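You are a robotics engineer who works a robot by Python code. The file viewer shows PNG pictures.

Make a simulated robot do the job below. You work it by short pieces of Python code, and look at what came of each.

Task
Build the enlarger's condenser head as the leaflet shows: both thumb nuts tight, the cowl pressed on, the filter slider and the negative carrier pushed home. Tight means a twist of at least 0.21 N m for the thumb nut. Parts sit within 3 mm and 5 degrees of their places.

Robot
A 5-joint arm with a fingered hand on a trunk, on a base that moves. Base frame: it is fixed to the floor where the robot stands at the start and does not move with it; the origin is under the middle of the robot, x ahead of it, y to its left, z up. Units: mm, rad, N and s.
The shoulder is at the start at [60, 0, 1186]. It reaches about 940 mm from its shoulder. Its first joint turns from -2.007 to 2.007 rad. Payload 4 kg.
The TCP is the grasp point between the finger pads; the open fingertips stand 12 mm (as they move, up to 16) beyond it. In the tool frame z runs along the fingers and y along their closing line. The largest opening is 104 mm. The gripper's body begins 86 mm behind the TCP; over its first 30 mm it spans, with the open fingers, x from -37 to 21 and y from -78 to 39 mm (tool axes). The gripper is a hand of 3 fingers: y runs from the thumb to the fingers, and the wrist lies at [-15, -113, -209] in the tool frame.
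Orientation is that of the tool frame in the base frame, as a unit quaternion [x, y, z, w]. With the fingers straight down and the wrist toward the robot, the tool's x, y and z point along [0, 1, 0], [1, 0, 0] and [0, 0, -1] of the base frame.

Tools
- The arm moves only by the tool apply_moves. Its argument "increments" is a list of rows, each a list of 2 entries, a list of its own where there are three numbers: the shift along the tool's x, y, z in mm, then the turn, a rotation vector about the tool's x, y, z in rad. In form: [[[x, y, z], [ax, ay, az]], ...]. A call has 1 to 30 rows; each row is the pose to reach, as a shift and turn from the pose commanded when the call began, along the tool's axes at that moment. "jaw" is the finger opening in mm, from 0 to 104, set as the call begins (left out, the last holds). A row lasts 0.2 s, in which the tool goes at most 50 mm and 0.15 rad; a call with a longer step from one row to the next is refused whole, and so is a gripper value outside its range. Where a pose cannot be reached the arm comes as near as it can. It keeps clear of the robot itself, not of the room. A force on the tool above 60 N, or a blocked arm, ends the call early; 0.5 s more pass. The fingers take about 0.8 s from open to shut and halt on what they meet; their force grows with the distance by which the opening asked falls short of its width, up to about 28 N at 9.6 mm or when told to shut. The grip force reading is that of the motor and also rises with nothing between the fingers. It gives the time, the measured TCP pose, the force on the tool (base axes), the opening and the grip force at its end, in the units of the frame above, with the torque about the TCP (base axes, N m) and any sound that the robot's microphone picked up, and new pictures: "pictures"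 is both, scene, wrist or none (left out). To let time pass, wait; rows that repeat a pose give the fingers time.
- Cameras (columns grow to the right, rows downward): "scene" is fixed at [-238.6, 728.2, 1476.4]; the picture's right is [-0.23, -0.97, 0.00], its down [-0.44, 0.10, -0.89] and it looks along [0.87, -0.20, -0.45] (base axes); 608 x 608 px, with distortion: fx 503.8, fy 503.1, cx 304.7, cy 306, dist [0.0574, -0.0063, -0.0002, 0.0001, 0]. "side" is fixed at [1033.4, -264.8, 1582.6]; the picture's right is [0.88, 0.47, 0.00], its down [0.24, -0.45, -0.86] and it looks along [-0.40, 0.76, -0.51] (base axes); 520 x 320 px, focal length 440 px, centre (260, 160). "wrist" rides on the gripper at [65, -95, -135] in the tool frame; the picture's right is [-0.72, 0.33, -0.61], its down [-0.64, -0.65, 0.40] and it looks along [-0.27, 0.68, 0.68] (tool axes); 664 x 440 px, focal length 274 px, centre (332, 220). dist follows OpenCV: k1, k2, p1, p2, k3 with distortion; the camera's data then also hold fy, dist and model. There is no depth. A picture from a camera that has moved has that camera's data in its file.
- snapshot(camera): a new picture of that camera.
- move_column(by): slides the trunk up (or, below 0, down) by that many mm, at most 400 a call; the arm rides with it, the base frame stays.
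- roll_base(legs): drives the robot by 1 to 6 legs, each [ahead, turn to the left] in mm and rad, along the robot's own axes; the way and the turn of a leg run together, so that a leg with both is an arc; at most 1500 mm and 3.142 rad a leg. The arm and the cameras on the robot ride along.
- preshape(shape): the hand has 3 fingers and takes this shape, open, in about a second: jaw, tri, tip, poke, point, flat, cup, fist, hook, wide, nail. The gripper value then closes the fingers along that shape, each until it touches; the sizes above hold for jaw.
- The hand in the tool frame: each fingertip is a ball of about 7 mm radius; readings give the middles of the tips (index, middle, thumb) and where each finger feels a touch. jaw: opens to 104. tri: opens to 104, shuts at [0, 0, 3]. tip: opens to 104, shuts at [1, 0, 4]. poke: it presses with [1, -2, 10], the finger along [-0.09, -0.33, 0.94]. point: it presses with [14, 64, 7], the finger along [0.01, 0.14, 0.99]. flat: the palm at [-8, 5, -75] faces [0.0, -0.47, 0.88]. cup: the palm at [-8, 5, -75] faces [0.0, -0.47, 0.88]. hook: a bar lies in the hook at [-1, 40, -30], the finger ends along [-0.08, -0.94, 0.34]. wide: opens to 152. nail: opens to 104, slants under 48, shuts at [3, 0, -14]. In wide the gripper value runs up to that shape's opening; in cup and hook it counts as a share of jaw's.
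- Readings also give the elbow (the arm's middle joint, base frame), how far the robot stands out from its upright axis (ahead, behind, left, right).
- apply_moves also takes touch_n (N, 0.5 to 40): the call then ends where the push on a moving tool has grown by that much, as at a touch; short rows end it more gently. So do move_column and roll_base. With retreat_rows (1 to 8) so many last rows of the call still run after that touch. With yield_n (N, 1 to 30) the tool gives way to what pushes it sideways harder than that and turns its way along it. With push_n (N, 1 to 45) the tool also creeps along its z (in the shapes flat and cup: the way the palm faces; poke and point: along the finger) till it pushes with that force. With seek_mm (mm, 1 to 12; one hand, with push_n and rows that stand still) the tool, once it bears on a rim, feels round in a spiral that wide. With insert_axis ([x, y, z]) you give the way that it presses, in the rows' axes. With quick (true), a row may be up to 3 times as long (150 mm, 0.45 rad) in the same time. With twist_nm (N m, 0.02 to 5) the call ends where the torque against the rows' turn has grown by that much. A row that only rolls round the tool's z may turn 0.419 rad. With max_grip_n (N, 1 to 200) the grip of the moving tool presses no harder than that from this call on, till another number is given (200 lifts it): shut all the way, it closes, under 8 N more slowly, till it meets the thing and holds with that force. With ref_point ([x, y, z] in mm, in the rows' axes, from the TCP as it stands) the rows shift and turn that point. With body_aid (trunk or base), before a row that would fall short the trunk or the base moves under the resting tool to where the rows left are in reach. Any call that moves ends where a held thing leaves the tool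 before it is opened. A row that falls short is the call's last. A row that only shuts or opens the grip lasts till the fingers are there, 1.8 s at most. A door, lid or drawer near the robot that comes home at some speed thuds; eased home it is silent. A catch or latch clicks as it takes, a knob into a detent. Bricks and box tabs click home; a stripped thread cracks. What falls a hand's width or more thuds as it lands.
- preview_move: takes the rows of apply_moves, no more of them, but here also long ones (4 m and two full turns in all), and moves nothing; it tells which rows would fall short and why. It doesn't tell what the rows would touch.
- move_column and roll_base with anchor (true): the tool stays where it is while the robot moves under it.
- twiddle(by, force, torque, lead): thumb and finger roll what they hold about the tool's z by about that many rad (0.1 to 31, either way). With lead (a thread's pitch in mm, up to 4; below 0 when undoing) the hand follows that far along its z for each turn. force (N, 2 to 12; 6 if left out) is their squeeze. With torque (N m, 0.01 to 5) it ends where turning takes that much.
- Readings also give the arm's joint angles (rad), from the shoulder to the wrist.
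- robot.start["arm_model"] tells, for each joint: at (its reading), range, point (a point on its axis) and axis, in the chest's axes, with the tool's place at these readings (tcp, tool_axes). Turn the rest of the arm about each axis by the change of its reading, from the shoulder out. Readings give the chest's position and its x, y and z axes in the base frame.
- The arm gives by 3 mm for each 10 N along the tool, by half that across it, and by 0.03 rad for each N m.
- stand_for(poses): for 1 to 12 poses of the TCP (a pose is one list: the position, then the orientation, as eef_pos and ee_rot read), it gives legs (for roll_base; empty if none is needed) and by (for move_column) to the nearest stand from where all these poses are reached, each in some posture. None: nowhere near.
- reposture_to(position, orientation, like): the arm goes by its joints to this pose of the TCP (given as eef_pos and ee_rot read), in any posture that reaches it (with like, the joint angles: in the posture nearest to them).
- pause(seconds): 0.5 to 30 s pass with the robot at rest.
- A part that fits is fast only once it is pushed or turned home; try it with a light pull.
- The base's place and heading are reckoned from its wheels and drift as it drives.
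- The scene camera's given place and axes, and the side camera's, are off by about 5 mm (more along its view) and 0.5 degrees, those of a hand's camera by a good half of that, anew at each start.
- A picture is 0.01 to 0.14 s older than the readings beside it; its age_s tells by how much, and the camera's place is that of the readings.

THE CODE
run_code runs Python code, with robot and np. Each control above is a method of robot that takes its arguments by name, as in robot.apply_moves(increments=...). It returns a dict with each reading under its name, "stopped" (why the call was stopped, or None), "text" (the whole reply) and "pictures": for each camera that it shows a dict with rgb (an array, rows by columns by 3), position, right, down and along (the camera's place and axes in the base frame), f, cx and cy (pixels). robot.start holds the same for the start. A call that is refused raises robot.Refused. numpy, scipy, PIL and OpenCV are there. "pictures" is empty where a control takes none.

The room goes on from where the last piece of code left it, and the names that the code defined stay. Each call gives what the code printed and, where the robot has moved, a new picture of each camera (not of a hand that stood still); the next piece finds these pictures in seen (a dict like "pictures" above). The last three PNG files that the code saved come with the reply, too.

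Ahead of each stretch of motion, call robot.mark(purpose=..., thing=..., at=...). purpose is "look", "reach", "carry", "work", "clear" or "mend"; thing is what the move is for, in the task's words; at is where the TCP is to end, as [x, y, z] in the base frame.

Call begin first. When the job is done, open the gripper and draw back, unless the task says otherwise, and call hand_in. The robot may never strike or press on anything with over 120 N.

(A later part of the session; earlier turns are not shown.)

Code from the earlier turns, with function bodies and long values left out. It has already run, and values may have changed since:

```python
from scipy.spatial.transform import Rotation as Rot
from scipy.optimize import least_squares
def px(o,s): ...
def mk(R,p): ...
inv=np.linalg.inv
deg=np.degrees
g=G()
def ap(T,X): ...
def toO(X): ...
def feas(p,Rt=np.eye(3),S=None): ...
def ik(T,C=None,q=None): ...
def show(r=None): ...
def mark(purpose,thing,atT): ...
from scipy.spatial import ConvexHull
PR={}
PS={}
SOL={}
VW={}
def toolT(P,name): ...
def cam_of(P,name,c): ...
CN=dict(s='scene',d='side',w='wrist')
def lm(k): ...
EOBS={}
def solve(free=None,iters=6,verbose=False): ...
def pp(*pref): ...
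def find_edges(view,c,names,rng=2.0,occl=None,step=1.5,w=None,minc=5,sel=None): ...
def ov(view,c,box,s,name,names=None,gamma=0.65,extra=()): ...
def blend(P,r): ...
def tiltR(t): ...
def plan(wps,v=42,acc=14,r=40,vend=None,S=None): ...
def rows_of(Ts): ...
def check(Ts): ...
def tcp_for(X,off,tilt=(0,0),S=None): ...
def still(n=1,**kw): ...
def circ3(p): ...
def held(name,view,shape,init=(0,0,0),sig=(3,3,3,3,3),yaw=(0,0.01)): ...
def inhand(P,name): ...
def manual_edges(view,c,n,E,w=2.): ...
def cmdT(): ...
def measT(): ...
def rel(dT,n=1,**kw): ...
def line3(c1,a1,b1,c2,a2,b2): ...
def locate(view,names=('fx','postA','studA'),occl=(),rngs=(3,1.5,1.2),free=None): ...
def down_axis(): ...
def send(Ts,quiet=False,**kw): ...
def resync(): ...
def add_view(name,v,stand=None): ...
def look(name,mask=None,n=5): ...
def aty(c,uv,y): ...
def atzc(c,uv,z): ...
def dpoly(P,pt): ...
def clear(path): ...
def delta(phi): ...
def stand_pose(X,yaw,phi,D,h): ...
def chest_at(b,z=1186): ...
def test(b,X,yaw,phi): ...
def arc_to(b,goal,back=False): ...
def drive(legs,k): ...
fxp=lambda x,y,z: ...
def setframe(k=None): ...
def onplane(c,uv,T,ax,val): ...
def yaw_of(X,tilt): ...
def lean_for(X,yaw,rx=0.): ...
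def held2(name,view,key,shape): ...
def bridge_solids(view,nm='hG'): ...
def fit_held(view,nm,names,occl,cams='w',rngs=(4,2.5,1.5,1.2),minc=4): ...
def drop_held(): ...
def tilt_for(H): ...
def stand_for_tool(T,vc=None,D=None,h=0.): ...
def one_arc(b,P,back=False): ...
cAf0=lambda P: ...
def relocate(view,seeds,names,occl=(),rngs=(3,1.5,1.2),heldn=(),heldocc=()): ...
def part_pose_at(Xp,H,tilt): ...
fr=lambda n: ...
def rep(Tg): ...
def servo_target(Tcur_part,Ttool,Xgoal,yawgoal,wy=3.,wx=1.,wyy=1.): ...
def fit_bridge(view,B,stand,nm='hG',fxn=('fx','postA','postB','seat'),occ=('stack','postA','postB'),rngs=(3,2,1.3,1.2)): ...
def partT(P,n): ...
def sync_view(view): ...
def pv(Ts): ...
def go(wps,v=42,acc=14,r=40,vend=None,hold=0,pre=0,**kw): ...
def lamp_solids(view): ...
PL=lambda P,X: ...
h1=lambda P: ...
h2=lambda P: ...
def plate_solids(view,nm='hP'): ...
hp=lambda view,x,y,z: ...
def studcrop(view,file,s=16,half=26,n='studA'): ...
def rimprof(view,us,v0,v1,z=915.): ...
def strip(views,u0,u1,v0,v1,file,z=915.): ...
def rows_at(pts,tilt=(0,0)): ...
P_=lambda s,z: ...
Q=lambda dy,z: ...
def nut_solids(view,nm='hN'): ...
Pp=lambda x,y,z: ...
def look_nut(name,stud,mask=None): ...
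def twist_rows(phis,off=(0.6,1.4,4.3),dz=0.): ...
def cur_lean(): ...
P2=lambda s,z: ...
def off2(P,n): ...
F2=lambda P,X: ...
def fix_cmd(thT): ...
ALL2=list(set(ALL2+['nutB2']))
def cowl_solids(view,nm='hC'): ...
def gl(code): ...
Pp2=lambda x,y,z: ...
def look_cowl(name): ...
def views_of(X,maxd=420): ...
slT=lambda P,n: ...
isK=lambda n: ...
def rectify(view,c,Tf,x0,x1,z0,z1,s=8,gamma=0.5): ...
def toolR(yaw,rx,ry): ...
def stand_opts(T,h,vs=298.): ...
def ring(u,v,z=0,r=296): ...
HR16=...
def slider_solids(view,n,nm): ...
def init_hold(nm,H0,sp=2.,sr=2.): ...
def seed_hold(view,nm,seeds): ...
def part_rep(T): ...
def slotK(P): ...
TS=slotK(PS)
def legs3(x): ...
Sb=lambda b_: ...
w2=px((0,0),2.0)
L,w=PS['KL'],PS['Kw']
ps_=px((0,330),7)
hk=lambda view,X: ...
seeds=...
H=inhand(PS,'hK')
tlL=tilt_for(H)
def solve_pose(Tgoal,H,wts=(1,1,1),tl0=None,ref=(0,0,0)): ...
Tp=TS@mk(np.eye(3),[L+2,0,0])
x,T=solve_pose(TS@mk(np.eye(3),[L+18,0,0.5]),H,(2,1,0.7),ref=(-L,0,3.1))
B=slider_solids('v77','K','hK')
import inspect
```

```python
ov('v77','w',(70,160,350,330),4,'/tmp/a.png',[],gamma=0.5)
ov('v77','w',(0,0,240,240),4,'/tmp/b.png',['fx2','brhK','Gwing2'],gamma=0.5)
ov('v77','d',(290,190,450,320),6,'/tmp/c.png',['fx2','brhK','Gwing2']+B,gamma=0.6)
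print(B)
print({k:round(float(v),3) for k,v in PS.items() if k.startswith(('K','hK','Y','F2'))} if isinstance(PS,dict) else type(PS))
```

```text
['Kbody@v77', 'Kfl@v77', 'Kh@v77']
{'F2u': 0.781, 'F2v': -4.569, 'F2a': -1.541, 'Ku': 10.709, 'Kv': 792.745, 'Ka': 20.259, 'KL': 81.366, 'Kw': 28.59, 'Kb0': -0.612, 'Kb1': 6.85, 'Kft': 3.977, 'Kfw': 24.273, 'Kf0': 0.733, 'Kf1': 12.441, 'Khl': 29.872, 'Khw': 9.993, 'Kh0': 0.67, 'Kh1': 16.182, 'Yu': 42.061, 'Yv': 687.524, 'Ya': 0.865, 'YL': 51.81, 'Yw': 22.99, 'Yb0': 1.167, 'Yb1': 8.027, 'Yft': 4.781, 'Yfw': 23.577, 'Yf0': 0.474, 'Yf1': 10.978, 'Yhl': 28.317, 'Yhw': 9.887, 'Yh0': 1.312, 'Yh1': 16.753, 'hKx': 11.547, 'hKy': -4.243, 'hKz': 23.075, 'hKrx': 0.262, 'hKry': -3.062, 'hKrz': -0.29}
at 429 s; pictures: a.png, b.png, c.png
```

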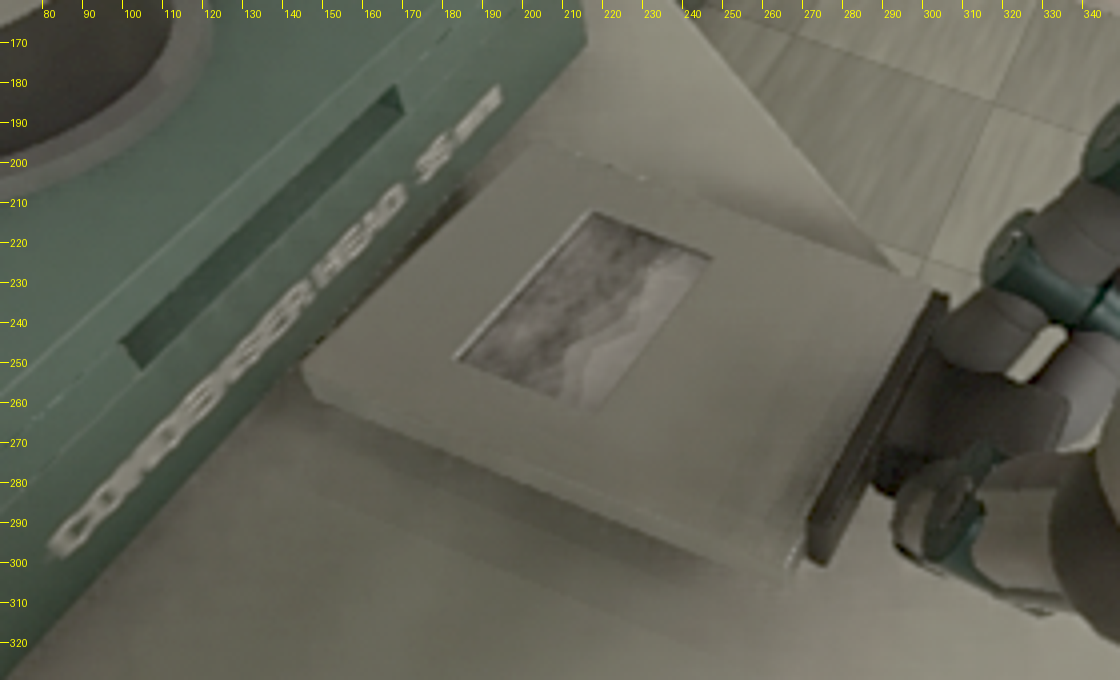

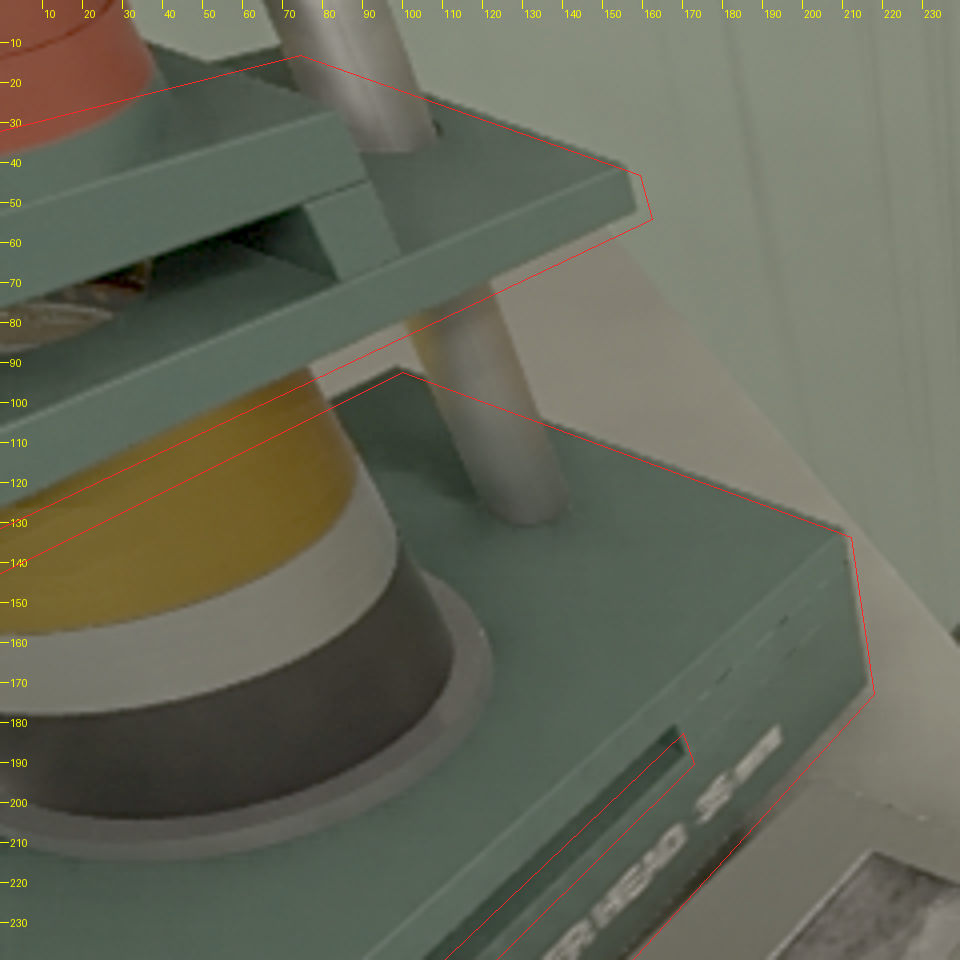

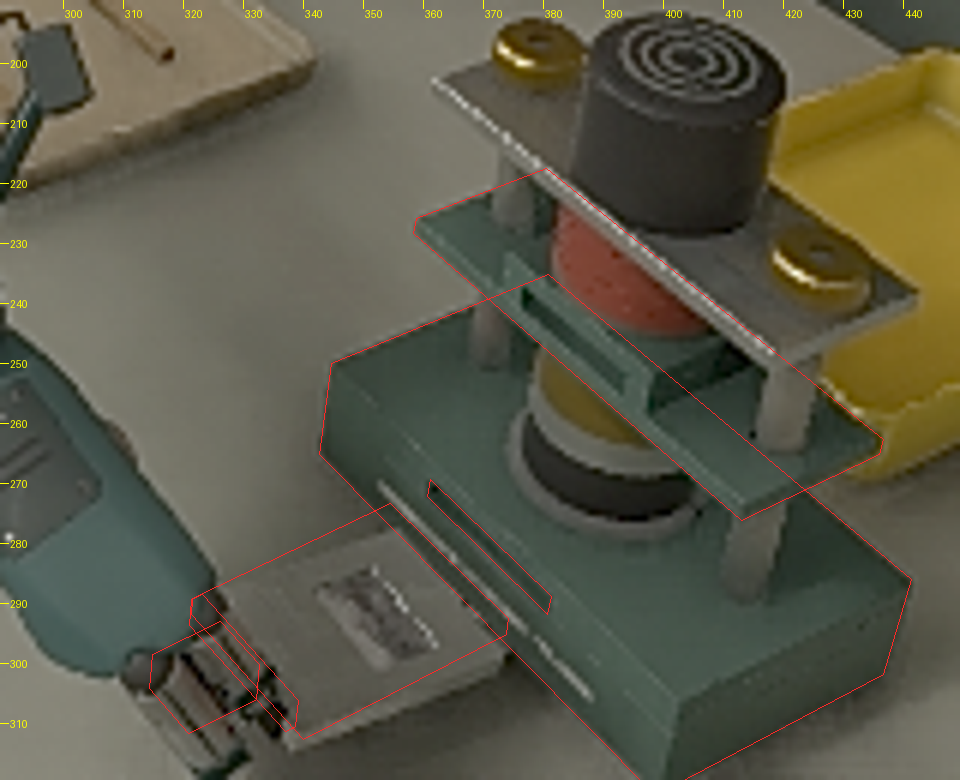

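```python
sk=lambda x,y,z:(lambda P:ap(slotK(P),[x,y,z]))
seeds=[(sk(0,29.6,7.5),(168.5,180.7)),(sk(0,29.6,-0.5),(171,188)),(sk(0,-29.6,7.5),(99,245)),(sk(0,-29.6,-0.5),(105,252))]
relocate('v77',seeds,['fx2','brhK','Gwing2'],occl=ALL2+B,rngs=(3,2,1.5,1.2))
pp('nv77')
ov('v77','w',(0,0,260,370),3,'/tmp/b.png',['fx2','brhK','Gwing2','Gblock2'],gamma=0.5)
```

```text
seed res [ 0.1 -0.   0.3  0.6 -0.1 -0.4 -0.1 -0.  -0.7]
{'fx2': 187, 'brhK': 128, 'Gwing2': 161}
o8u=7.64(1.19)  o8v=15.63(1.76)  o8a=-3.30(0.13)
base [-129.24  283.82] 36.62 clear 326
at 429 s; pictures: b.png
```

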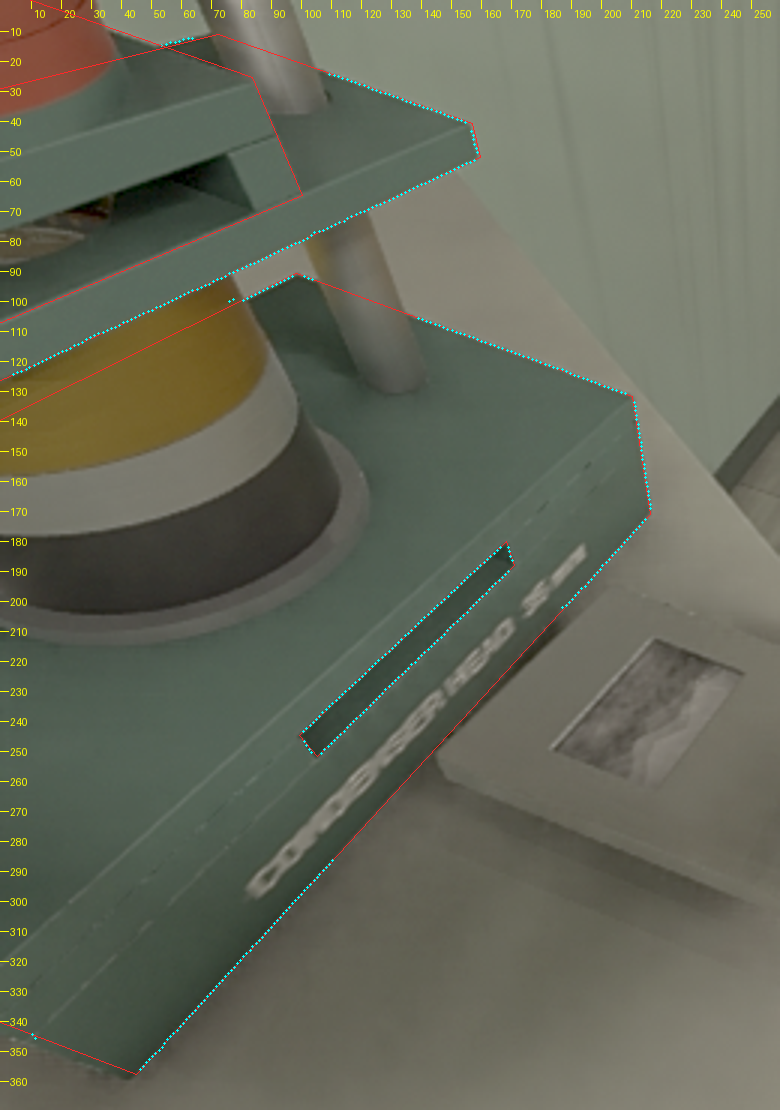

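```python
print(VW['v77'].keys())
from PIL import Image, ImageDraw
import cv2
def enh(view,c,bx,s,file,lo=None,hi=None,names=()):
    im=VW[view][c]
    im=im['rgb'] if isinstance(im,dict) else im
    x0,y0,x1,y1=bx
    a=np.asarray(im,float)[y0:y1,x0:x1]
    a=cv2.resize(a,None,fx=s,fy=s,interpolation=cv2.INTER_CUBIC)
    gr=a.mean(2)
    lo=np.percentile(gr,3) if lo is None else lo; hi=np.percentile(gr,97) if hi is None else hi
    a=np.clip((a-lo)/(hi-lo),0,1)*255
    I=Image.fromarray(a.astype(np.uint8)); d=ImageDraw.Draw(I)
    for x in range((x0+9)//10*10,x1,10): d.line([((x-x0+0.5)*s,0),((x-x0+0.5)*s,8)],fill='yellow'); d.text(((x-x0+0.5)*s,9),str(x),fill='yellow')
    for y in range((y0+9)//10*10,y1,10): d.line([(0,(y-y0+0.5)*s),(8,(y-y0+0.5)*s)],fill='yellow'); d.text((9,(y-y0+0.5)*s),str(y),fill='yellow')
    I.save(file); return lo,hi
print(type(VW['v77'].get('w')))
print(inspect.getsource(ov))
```

```text
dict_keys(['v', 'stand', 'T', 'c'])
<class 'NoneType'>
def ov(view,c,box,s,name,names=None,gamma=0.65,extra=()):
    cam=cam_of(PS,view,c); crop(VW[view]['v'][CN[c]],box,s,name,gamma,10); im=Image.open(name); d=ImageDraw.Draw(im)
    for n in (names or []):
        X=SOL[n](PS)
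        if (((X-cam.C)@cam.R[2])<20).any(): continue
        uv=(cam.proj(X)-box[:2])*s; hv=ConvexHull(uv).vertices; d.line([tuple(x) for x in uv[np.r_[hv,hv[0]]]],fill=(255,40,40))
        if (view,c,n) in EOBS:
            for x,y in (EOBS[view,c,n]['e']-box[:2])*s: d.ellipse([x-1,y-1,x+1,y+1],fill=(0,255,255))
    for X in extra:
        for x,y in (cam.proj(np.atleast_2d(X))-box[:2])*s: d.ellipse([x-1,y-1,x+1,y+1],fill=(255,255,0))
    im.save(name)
at 429 s; pictures: none, as the robot has not moved
```

```python
def enh(view,c,bx,s,file,lo=None,hi=None,names=(),extra=()):
    im=VW[view]['v'][CN[c]]
    im=im['rgb'] if isinstance(im,dict) else im
    x0,y0,x1,y1=bx
    a=np.asarray(im,np.float32)[y0:y1,x0:x1]
    a=cv2.resize(a,None,fx=s,fy=s,interpolation=cv2.INTER_CUBIC)
    gr=a.mean(2)
    lo=np.percentile(gr,3) if lo is None else lo; hi=np.percentile(gr,97) if hi is None else hi
    a=np.clip((a-lo)/(hi-lo),0,1)*255
    I=Image.fromarray(a.astype(np.uint8)); d=ImageDraw.Draw(I)
    for x in range((x0+9)//10*10,x1,10): d.line([((x-x0)*s,0),((x-x0)*s,8)],fill='yellow'); d.text(((x-x0)*s,9),str(x),fill='yellow')
    for y in range((y0+9)//10*10,y1,10): d.line([(0,(y-y0)*s),(8,(y-y0)*s)],fill='yellow'); d.text((9,(y-y0)*s),str(y),fill='yellow')
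    cam=cam_of(PS,view,c)
    for n in names:
        X=SOL[n](PS); uv=(cam.proj(X)-np.array(bx[:2]))*s; hv=ConvexHull(uv).vertices; d.line([tuple(x) for x in uv[np.r_[hv,hv[0]]]],fill=(255,40,40))
        if (view,c,n) in EOBS:
            for x,y in (EOBS[view,c,n]['e']-np.array(bx[:2]))*s: d.ellipse([x-1,y-1,x+1,y+1],fill=(0,255,255))
    for X in extra:
        for x,y in (cam.proj(np.atleast_2d(X))-np.array(bx[:2]))*s: d.ellipse([x-2,y-2,x+2,y+2],fill=(255,0,255))
    I.save(file); return lo,hi
print(enh('v77','w',(130,180,350,320),5,'/tmp/a.png',40,100))
print(enh('v77','d',(305,265,385,320),12,'/tmp/c.png'))
```

```text
(40, 100)
(np.float32(10.906), np.float32(77.158455))
at 429 s; pictures: a.png, c.png
```

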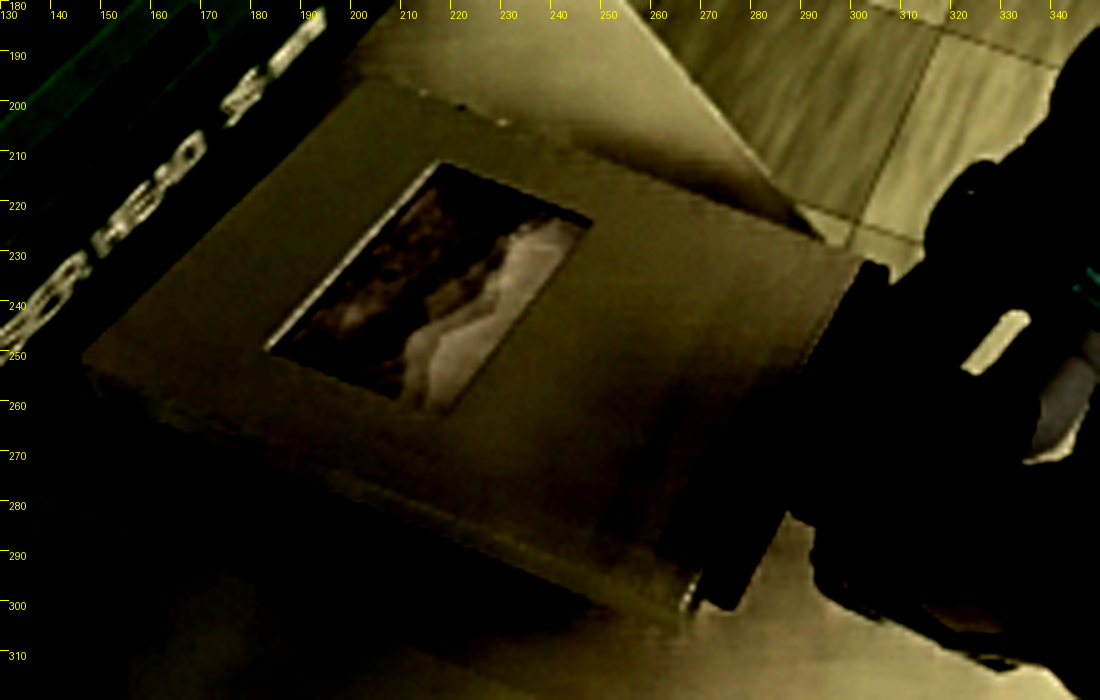

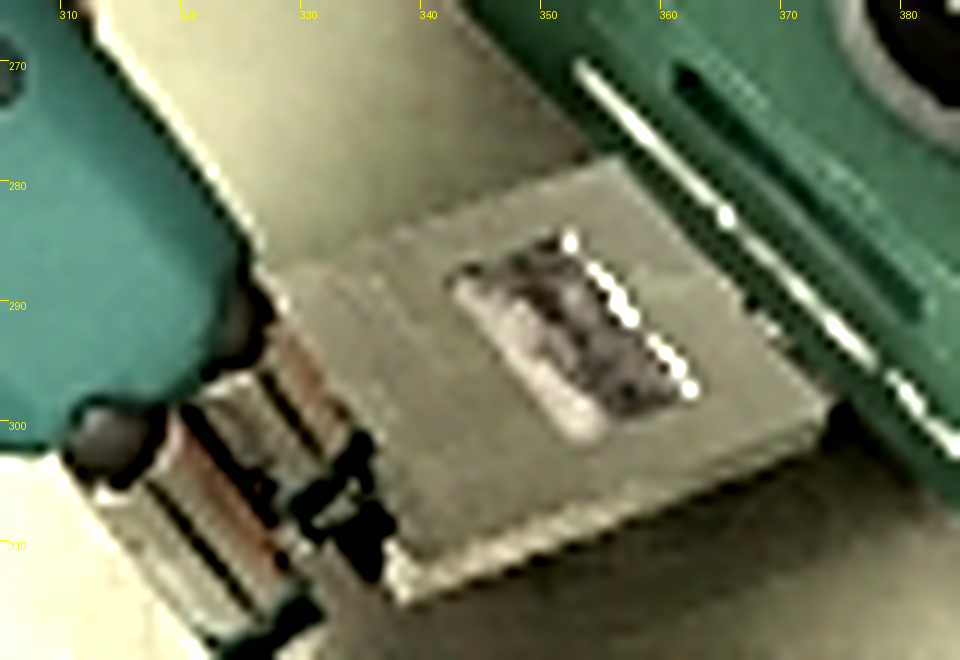

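```python
L=PS['KL'];w=PS['Kw'];b0=PS['Kb0'];b1=PS['Kb1']
seed_hold('v77','hK',[((-L,-w,b1),(146,251)),((-L,w,b1),(203,194.5)),((0,w,b1),(303,231)),((0,-w,b0),(267,305.5)),((-L,-w,b0),(149,259)),
  ((-L,-w,b1),(356.3,277.7),'d'),((-L,w,b1),(374.3,298),'d'),((0,w,b0),(338.5,315),'d')])
Tk=toolT(PS,'v77')@inhand(PS,'hK')
def rep(Tk,TSl,L):
    D=inv(TSl)@Tk
    print('origin',np.round(D[:3,3],1),'nose',np.round(ap(D,[-L,0,3.1])-[0,0,3.1],1),'rotvec(roll,pitch,yaw)',np.round(deg(Rot.from_matrix(D[:3,:3]).as_rotvec()),1))
    return D
TS=slotK(PS)
rep(Tk,TS,L)
enh('v77','w',(130,180,350,320),5,'/tmp/a.png',10,110,names=B)
enh('v77','d',(305,265,385,320),12,'/tmp/c.png',names=B+['brhK'])
ov('v77','s',(300,200,608,400),3,'/tmp/b.png',B+['fx2'])
```

```text
seed [11.6 -2.1 24.2 -1.8 -7.6 -3.8] [-1.5  0.9  0.4 -0.3  1.5 -0.3  0.2  0.4 -0.3 -0.3  0.3  0.6  0.5  1.1  0.5  0.2]
origin [101.6   3.7  -1.8] nose [20.3  6.9 -7.4] rotvec(roll,pitch,yaw) [-2.1 -3.9 -2.3]
at 429 s; pictures: a.png, c.png, b.png
```

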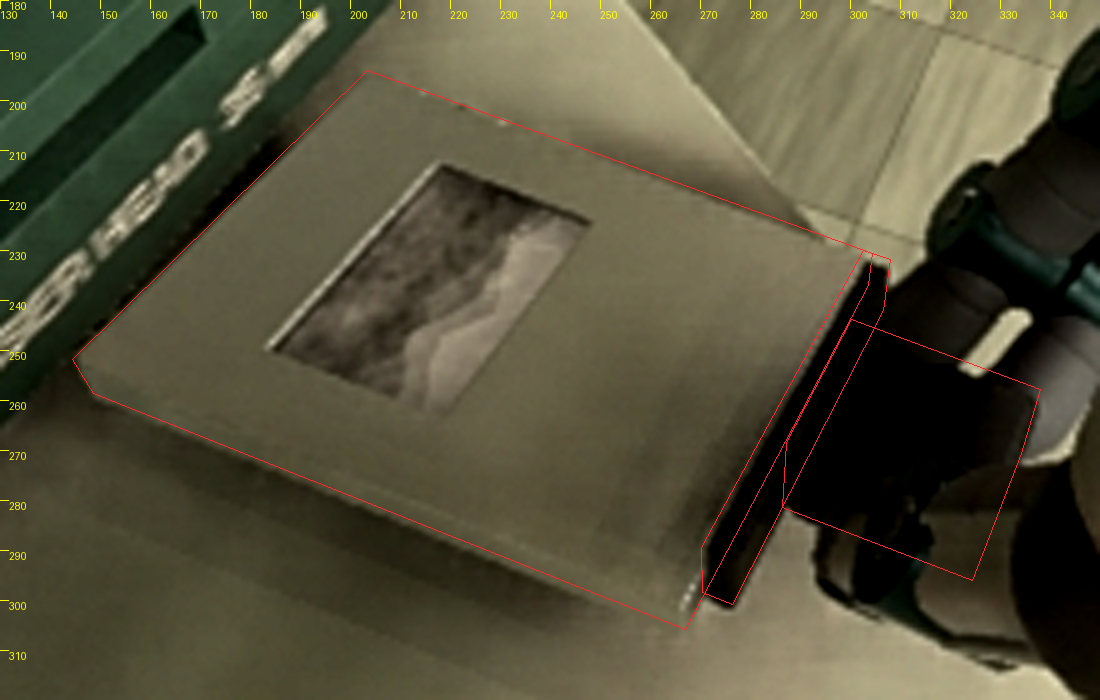

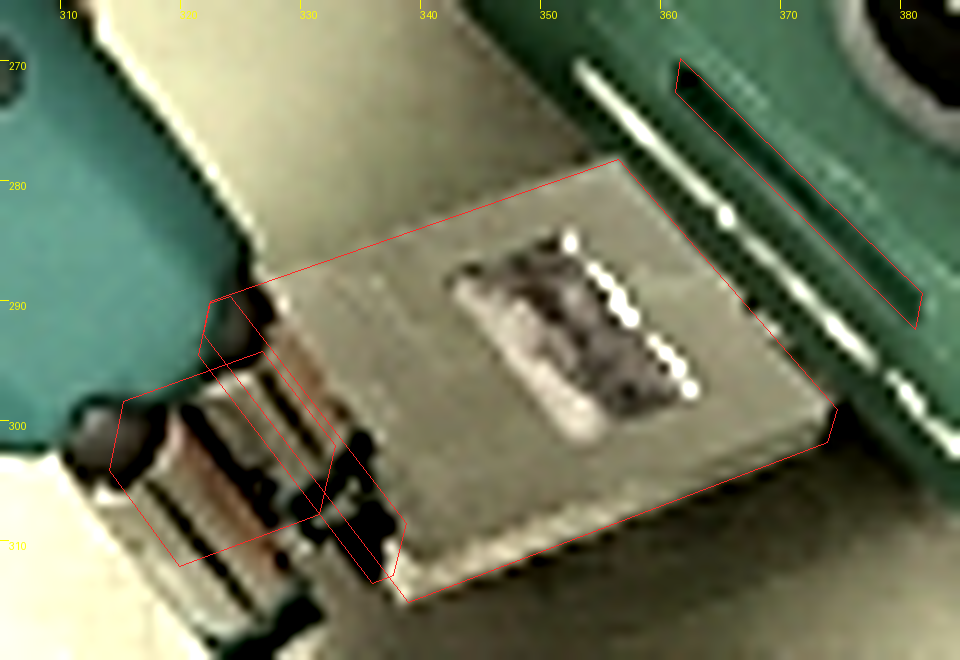

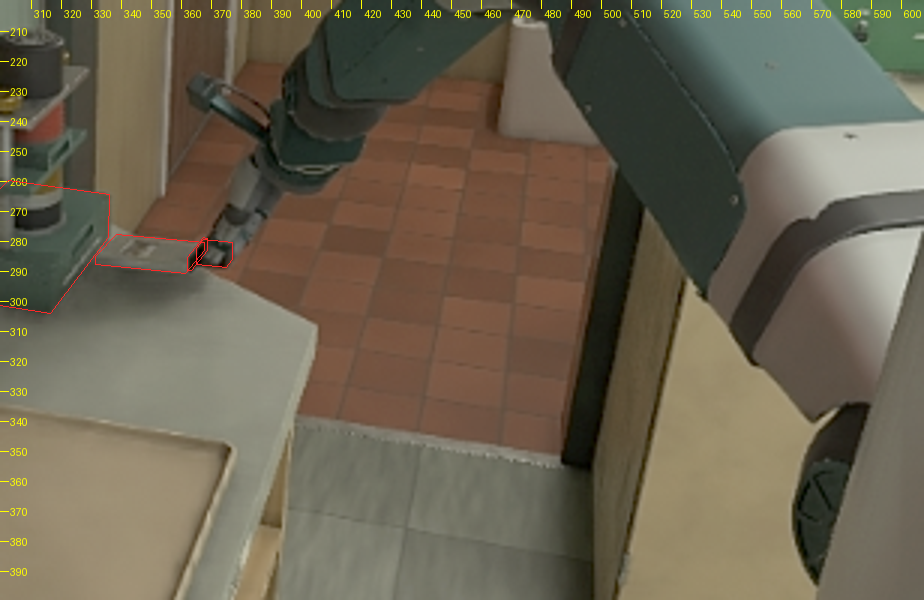

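```python
Tk=fit_held('v77','hK',B,B+ALL2,cams='wd',rngs=(2,1.5,1.2),minc=3)
rep(Tk,TS,L)
look('v78',HR16)
a=np.asarray(VW['v77']['v'][CN['w']]['rgb'],float); b=np.asarray(VW['v78']['v'][CN['w']]['rgb'],float)
enh('v77','w',(130,180,350,320),5,'/tmp/a.png',10,110,names=B)
enh('v78','w',(130,180,350,320),5,'/tmp/b.png',10,110,names=B)
show()
```

```text
hKx=10.93(0.05)  hKy=-3.11(0.11)  hKz=24.22(0.20)  hKrx=-1.91(0.19)  hKry=-6.89(0.12)  hKrz=-4.14(0.09)
[[-0.069, 0.997, 0.042, 586.872], [-0.996, -0.072, 0.055, 723.117], [0.058, -0.038, 0.998, 927.227], [0.0, 0.0, 0.0, 1.0]]
origin [102.2   2.6  -2.1] nose [20.9  6.3 -6.8] rotvec(roll,pitch,yaw) [-2.3 -3.3 -2.6]
t 428.8 TCP(T) [588.04 703.13 944.4 ] yaw -5.3 z [-0.007, 0.449, -0.894] F [0.0, -1.3, 0.1] M [-0.02, 0.0, 0.03] w 12.3 gf 22.2 stop None
    touch : [[7.9, 7.0, 3.9], [-8.8, 6.6, 2.7], [1.0, -13.1, 3.0]]
    joints allow a turn about the tool's z of : [0.0, 0.0]
at 429 s; pictures: a.png, b.png
```

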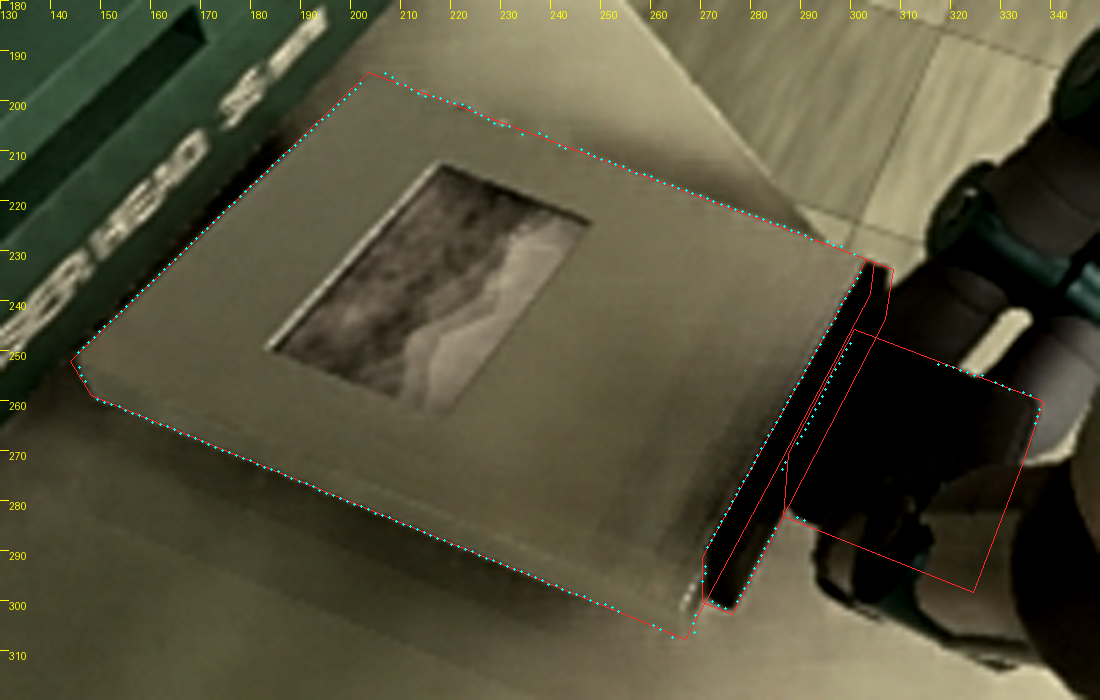

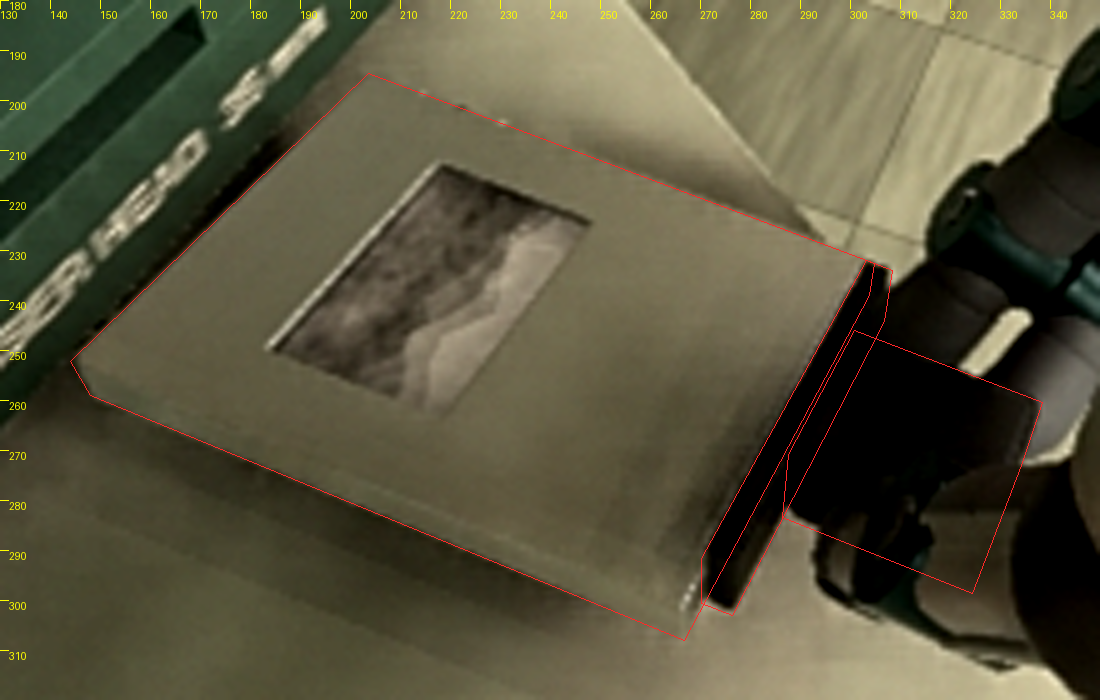

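```python
H=inhand(PS,'hK')
# measured tool pose in T (view) vs commanded
Tv=toolT(PS,'v77'); Tc=g.T_TO@g.cmd
print('view tool',np.round(Tv[:3,3],2),'cmd',np.round(Tc[:3,3],2),'rot diff',np.round(deg(Rot.from_matrix(Tv[:3,:3]@Tc[:3,:3].T).as_rotvec()),2), g.tilt)
print('model at cmd'); rep(g.T_TO@feas(toO(Tc[:3,3]),tiltR(g.tilt))@H,TS,L)
for d in [L+20,L+4,L-10,L-30,L-55,0]:
    Tg=TS@mk(np.eye(3),[d,0,0])
    for wts in [(1,1,1),(1,2,0.5)]:
        x,T=solve_pose(Tg,H,wts,ref=(-L,0,3.1))
        print(round(d-L),wts,np.round(x,1),end=' '); rep(T,TS,L)
```

```text
view tool [588.99 702.21 943.78] cmd [587.73 702.41 944.22] rot diff [ 0.06 -0.07  0.02] [0.06 0.46]
model at cmd
origin [102.1   1.3  -1.6] nose [20.8  5.  -6.4] rotvec(roll,pitch,yaw) [-2.3 -3.3 -2.6]
20 (1, 1, 1) [582.7 702.8 948.    0.    0.5] origin [101.4  -2.9   2.5] nose [20. -0.  0.] rotvec(roll,pitch,yaw) [ 1.  -1.8 -2.1]
20 (1, 2, 0.5) [579.9 702.6 945.1   0.    0.5] origin [101.2  -5.2   0.3] nose [20. -0.  0.] rotvec(roll,pitch,yaw) [ 0.5 -0.2 -3.7]
4 (1, 1, 1) [584.  718.7 947.2   0.    0.5] origin [85.4 -2.2  1.9] nose [ 4. -0.  0.] rotvec(roll,pitch,yaw) [ 0.8 -1.4 -1.6]
4 (1, 2, 0.5) [582.  718.5 945.    0.    0.5] origin [85.3 -4.   0.2] nose [ 4. -0.  0.] rotvec(roll,pitch,yaw) [ 0.4 -0.1 -2.8]
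-10 (1, 1, 1) [585.2 732.6 946.5   0.    0.5] origin [71.4 -1.6  1.4] nose [-10.  -0.   0.] rotvec(roll,pitch,yaw) [ 0.6 -1.  -1.2]
-10 (1, 2, 0.5) [583.7 732.4 945.    0.    0.5] origin [71.3 -2.9  0.1] nose [-10.  -0.  -0.] rotvec(roll,pitch,yaw) [ 0.3 -0.1 -2.1]
-30 (1, 1, 1) [586.9 752.4 945.6   0.    0.5] origin [51.4 -0.8  0.7] nose [-30.  -0.   0.] rotvec(roll,pitch,yaw) [ 0.3 -0.5 -0.6]
-30 (1, 2, 0.5) [586.1 752.3 944.9   0.    0.5] origin [51.4 -1.4  0.1] nose [-30.  -0.   0.] rotvec(roll,pitch,yaw) [ 0.1 -0.1 -1. ]
-55 (1, 1, 1) [588.9 777.3 944.5   0.    0.5] origin [26.4  0.2 -0.2] nose [-55.   0.   0.] rotvec(roll,pitch,yaw) [-0.1  0.1  0.2]
-55 (1, 2, 0.5) [589.1 777.3 944.7   0.    0.5] origin [26.4  0.4 -0. ] nose [-55.   0.   0.] rotvec(roll,pitch,yaw) [-0.   0.   0.3]
-81 (1, 1, 1) [591.  803.5 943.4   0.    0.5] origin [-0.1  1.2 -1. ] nose [-81.4   0.    0. ] rotvec(roll,pitch,yaw) [-0.5  0.7  0.9]
-81 (1, 2, 0.5) [592.1 803.7 944.6   0.    0.5] origin [-0.   2.2 -0.1] nose [-81.4   0.   -0. ] rotvec(roll,pitch,yaw) [-0.2  0.1  1.6]
at 429 s; pictures: none, as the robot has not moved
```

```python
Tg=TS@mk(np.eye(3),[L+5,0,0.2])
x,T=solve_pose(Tg,H,(2,1,1),ref=(-L,0,3.1)); rep(T,TS,L); print(x,deg(x[3:]),deg(g.tilt))
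dv=Tv[:3,3]-Tc[:3,3]
tgt=x.copy(); tgt[:3]-=dv*0.7
mark('carry','negative carrier',tgt[:3])
r=go([list(tgt)],v=5,acc=3,touch_n=3)
look('v79',HR16); B=slider_solids('v79','K','hK')
enh('v79','w',(70,150,350,330),4,'/tmp/a.png',10,110,names=B+['brhK'])
enh('v79','d',(305,250,395,320),11,'/tmp/c.png',names=B+['brhK'])
```

```text
origin [86.4 -2.5  2.4] nose [ 5.  -0.   0.2] rotvec(roll,pitch,yaw) [ 0.2 -1.5 -1.8]
[583.82 717.75 947.69   0.02   0.5 ] [ 0.94 28.45] [ 3.66 26.5 ]
t 430.4 TCP(T) [583.19 718.26 948.3 ] yaw -4.4 z [0.025, 0.476, -0.879] F [-0.2, -0.6, -0.5] M [-0.04, 0.02, 0.02] w 12.4 gf 21.9 stop None
    touch : [[8.9, 7.1, 4.5], [-9.3, 7.3, 3.2], [-0.2, -13.1, 3.5]]
    joints allow a turn about the tool's z of : [0.0, 0.0]
    err [ 0.49  0.22 -0.07] [-0.0008, 0.0001, -0.0005] rows 6
at 430 s; pictures: scene, wrist, side, a.png, c.png
```

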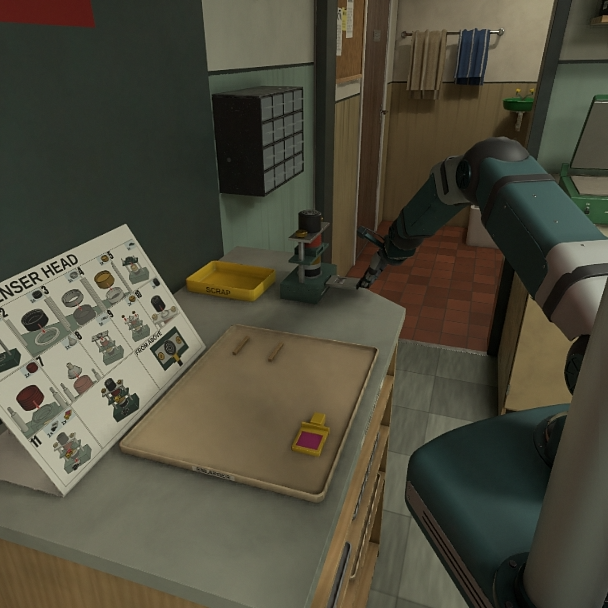

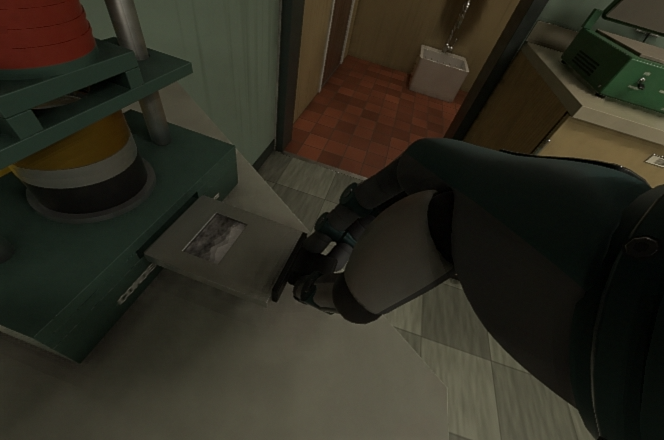

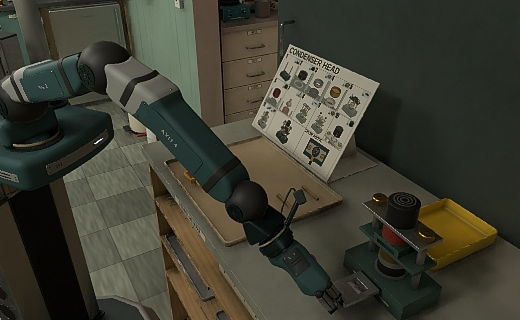

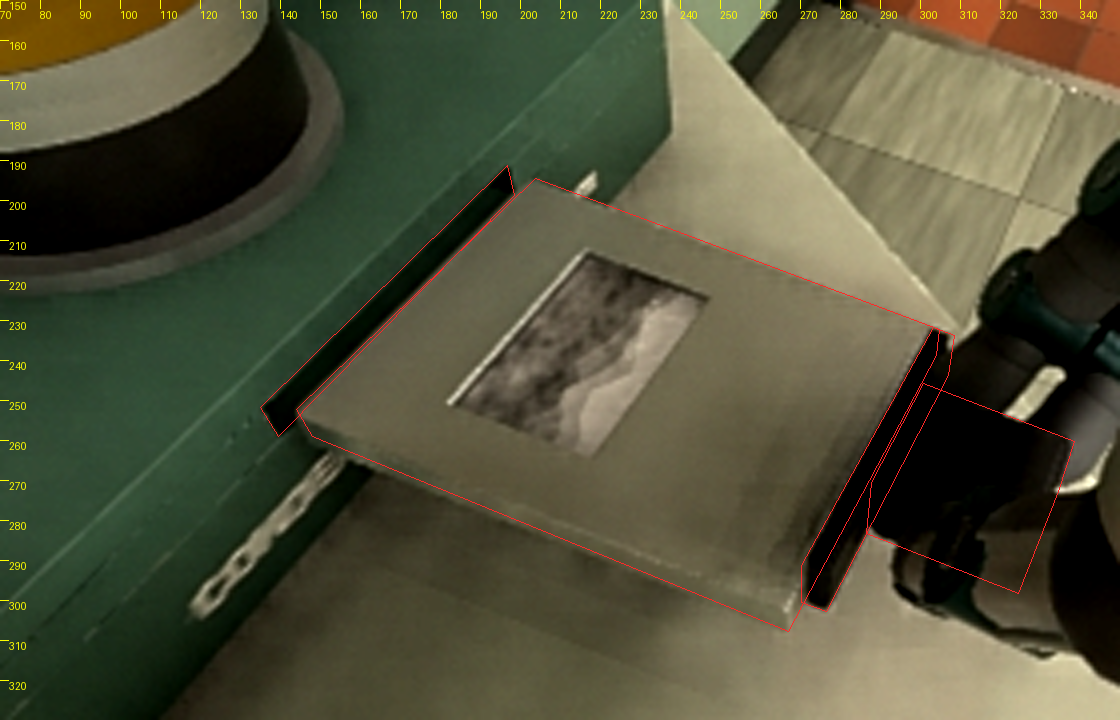

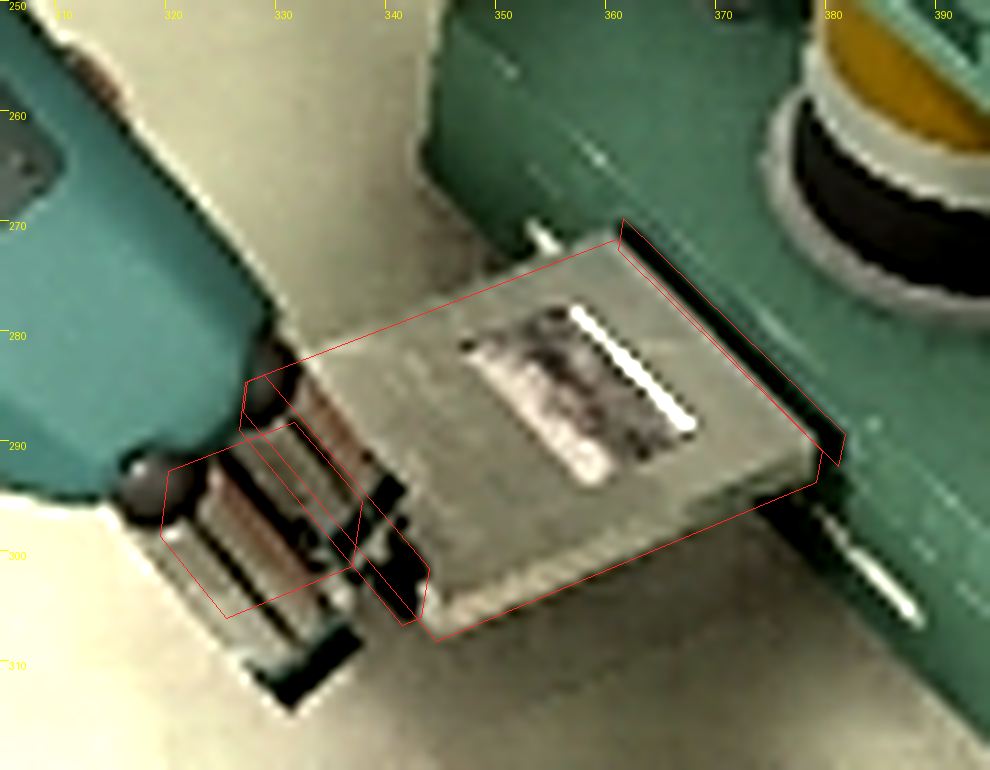

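```python
def refit(view,n,nm,TSl,L,head=('fx2','brhK','Gwing2'),cams='wd',rngs=(2.5,1.5,1.2)):
    global B
    B=slider_solids(view,n,nm); drop_held()
    k=VW[view]['stand']; fr=lambda q:q in(f'o{k}u',f'o{k}v',f'o{k}a') or q.startswith('n'+view+'_')
    for rg in rngs:
        c=find_edges(view,'w',list(head),rng=rg,minc=3,occl=list(head)+ALL2+B); solve(iters=3,free=fr)
    print(c); setframe(k)
    for q in ('x','y','z','rx','ry','rz'): PR[nm+q][0]=PS[nm+q]
    Tk=fit_held(view,nm,B,B+ALL2,cams=cams,rngs=rngs,minc=3)
    return Tk,rep(Tk,TSl,L)
Tk,D=refit('v79','K','hK',TS,L)
enh('v79','w',(100,170,350,320),4.5,'/tmp/a.png',10,110,names=B+['brhK'])
enh('v79','d',(305,250,395,320),11,'/tmp/c.png',names=B+['brhK'])
for y in (-w,w): print(np.round(ap(D,[-L,y,b0]),2),np.round(ap(D,[-L,y,b1]),2))
```

```text
{'fx2': 177, 'brhK': 64, 'Gwing2': 181}
base [-129.24  283.82] 36.61 clear 326
hKx=11.07(0.05)  hKy=-3.50(0.11)  hKz=23.86(0.19)  hKrx=-1.45(0.17)  hKry=-6.70(0.11)  hKrz=-3.49(0.09)
[[-0.046, 0.999, -0.01, 582.847], [-0.999, -0.046, 0.023, 739.555], [0.023, 0.011, 1.0, 931.556], [0.0, 0.0, 0.0, 1.0]]
origin [85.9 -1.8  2.3] nose [ 4.5 -0.2  0.4] rotvec(roll,pitch,yaw) [ 0.6 -1.3 -1.2]
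[  4.   -28.72  -0.54] [  3.83 -28.8    6.92]
[ 5.15 28.44  0.11] [ 4.98 28.36  7.57]
at 430 s; pictures: a.png, c.png
```

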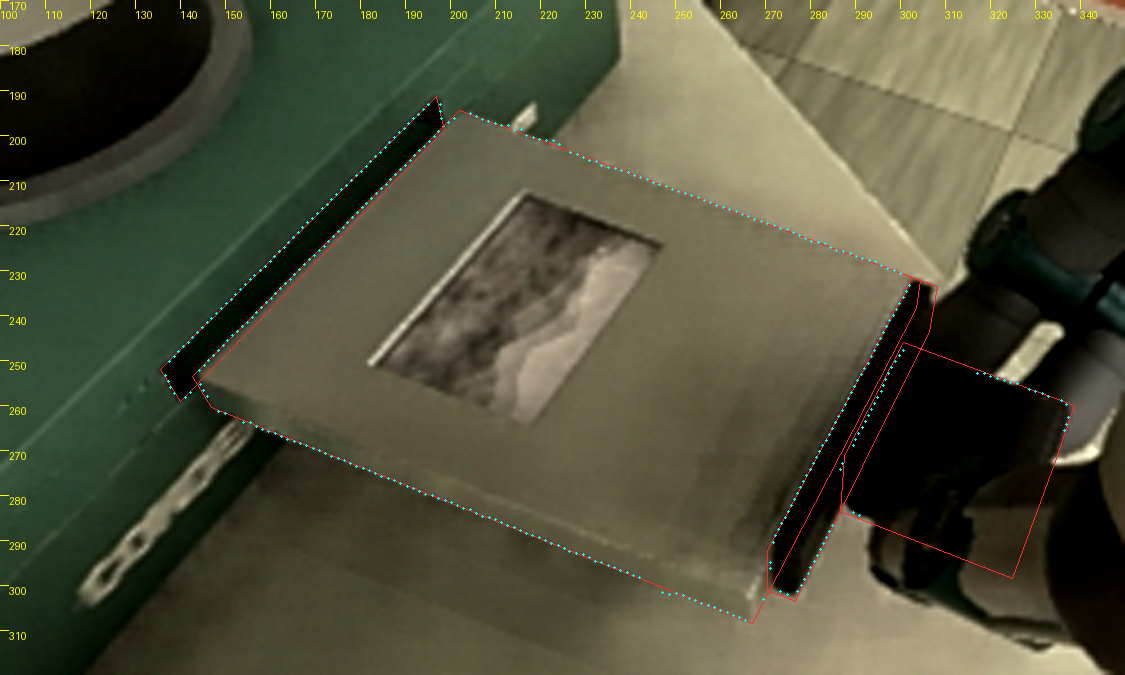

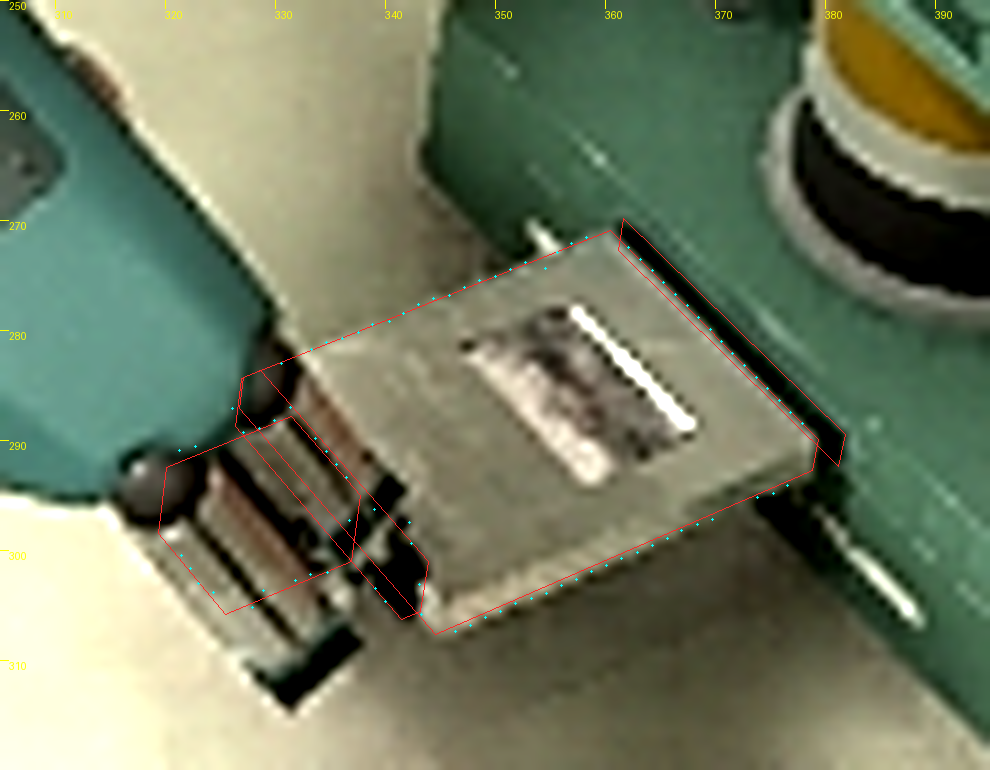

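```python
def ins_rows(view,nm,TSl,L,ds,wts=(2,1,1),dz=0.4,dy=0.0,zc=3.1):
    """rows that bring the nose to the depths ds (positive = before the slot), as differences from the measured pose"""
    H=inhand(PS,nm); Tv=toolT(PS,view); Tc=g.T_TO@g.cmd; dv=Tv[:3,3]-Tc[:3,3]; out=[]; tl=None
    for d in ds:
        x,T=solve_pose(TSl@mk(np.eye(3),[L+d,dy,dz]),H,wts,tl0=g.tilt if tl is None else tl,ref=(-L,0,zc)); tl=x[3:]
        out.append((feas(toO(x[:3]-dv),tiltR(tl)),tl.copy(),x[:3]-dv))
    return out
ds=[3.5,2,0.5,-1,-3,-6,-9,-12,-15]
R_=ins_rows('v79','hK',TS,L,ds)
print(cmdT(),deg(g.tilt))
for d,(T,tl,p) in zip(ds,R_): print(d,np.round(p,2),np.round(deg(tl),2))
```

```text
[582.93 717.88 948.  ] [ 0.94 28.45]
3.5 [582.74 718.86 947.87] [ 1.55 28.51]
2 [582.87 720.34 947.79] [ 1.56 28.55]
0.5 [582.99 721.83 947.71] [ 1.57 28.6 ]
-1 [583.12 723.32 947.63] [ 1.58 28.64]
-3 [583.29 725.3  947.53] [ 1.59 28.7 ]
-6 [583.54 728.28 947.37] [ 1.61 28.78]
-9 [583.8  731.25 947.22] [ 1.63 28.87]
-12 [584.05 734.23 947.07] [ 1.65 28.95]
-15 [584.31 737.21 946.91] [ 1.67 29.04]
at 430 s; pictures: none, as the robot has not moved
```

```python
def run_ins(R_,**kw):
    r=send([a[0] for a in R_],**kw)
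    k=int(np.argmin([np.linalg.norm(a[2]-cmdT()) for a in R_])); g.tilt=R_[k][1]
    return r
mark('carry','negative carrier',R_[-1][2])
r=run_ins(R_,touch_n=2.5)
print(r['text'][-400:] if r['stopped'] else '')
look('v80',HR16); B=slider_solids('v80','K','hK')
enh('v80','w',(100,170,350,320),4.5,'/tmp/a.png',10,110,names=B+['brhK'])
enh('v80','d',(305,250,395,320),11,'/tmp/c.png',names=B+['brhK'])
```

```text
t 432.7 TCP(T) [584.91 738.46 948.2 ] yaw -4.1 z [0.012, 0.486, -0.874] F [-1.0, -0.7, -0.3] M [-0.07, 0.02, -0.04] w 12.4 gf 22.2 stop None
    touch : [[8.8, 7.6, 4.0], [-9.0, 6.7, 3.2], [0.3, -13.5, 3.6]]
    joints allow a turn about the tool's z of : [0.0, 0.0]
    err [ 1.76  0.49 -0.51] [-0.0001, -0.0002, 0.0006] rows 9
at 433 s; pictures: scene, wrist, side, a.png, c.png
```

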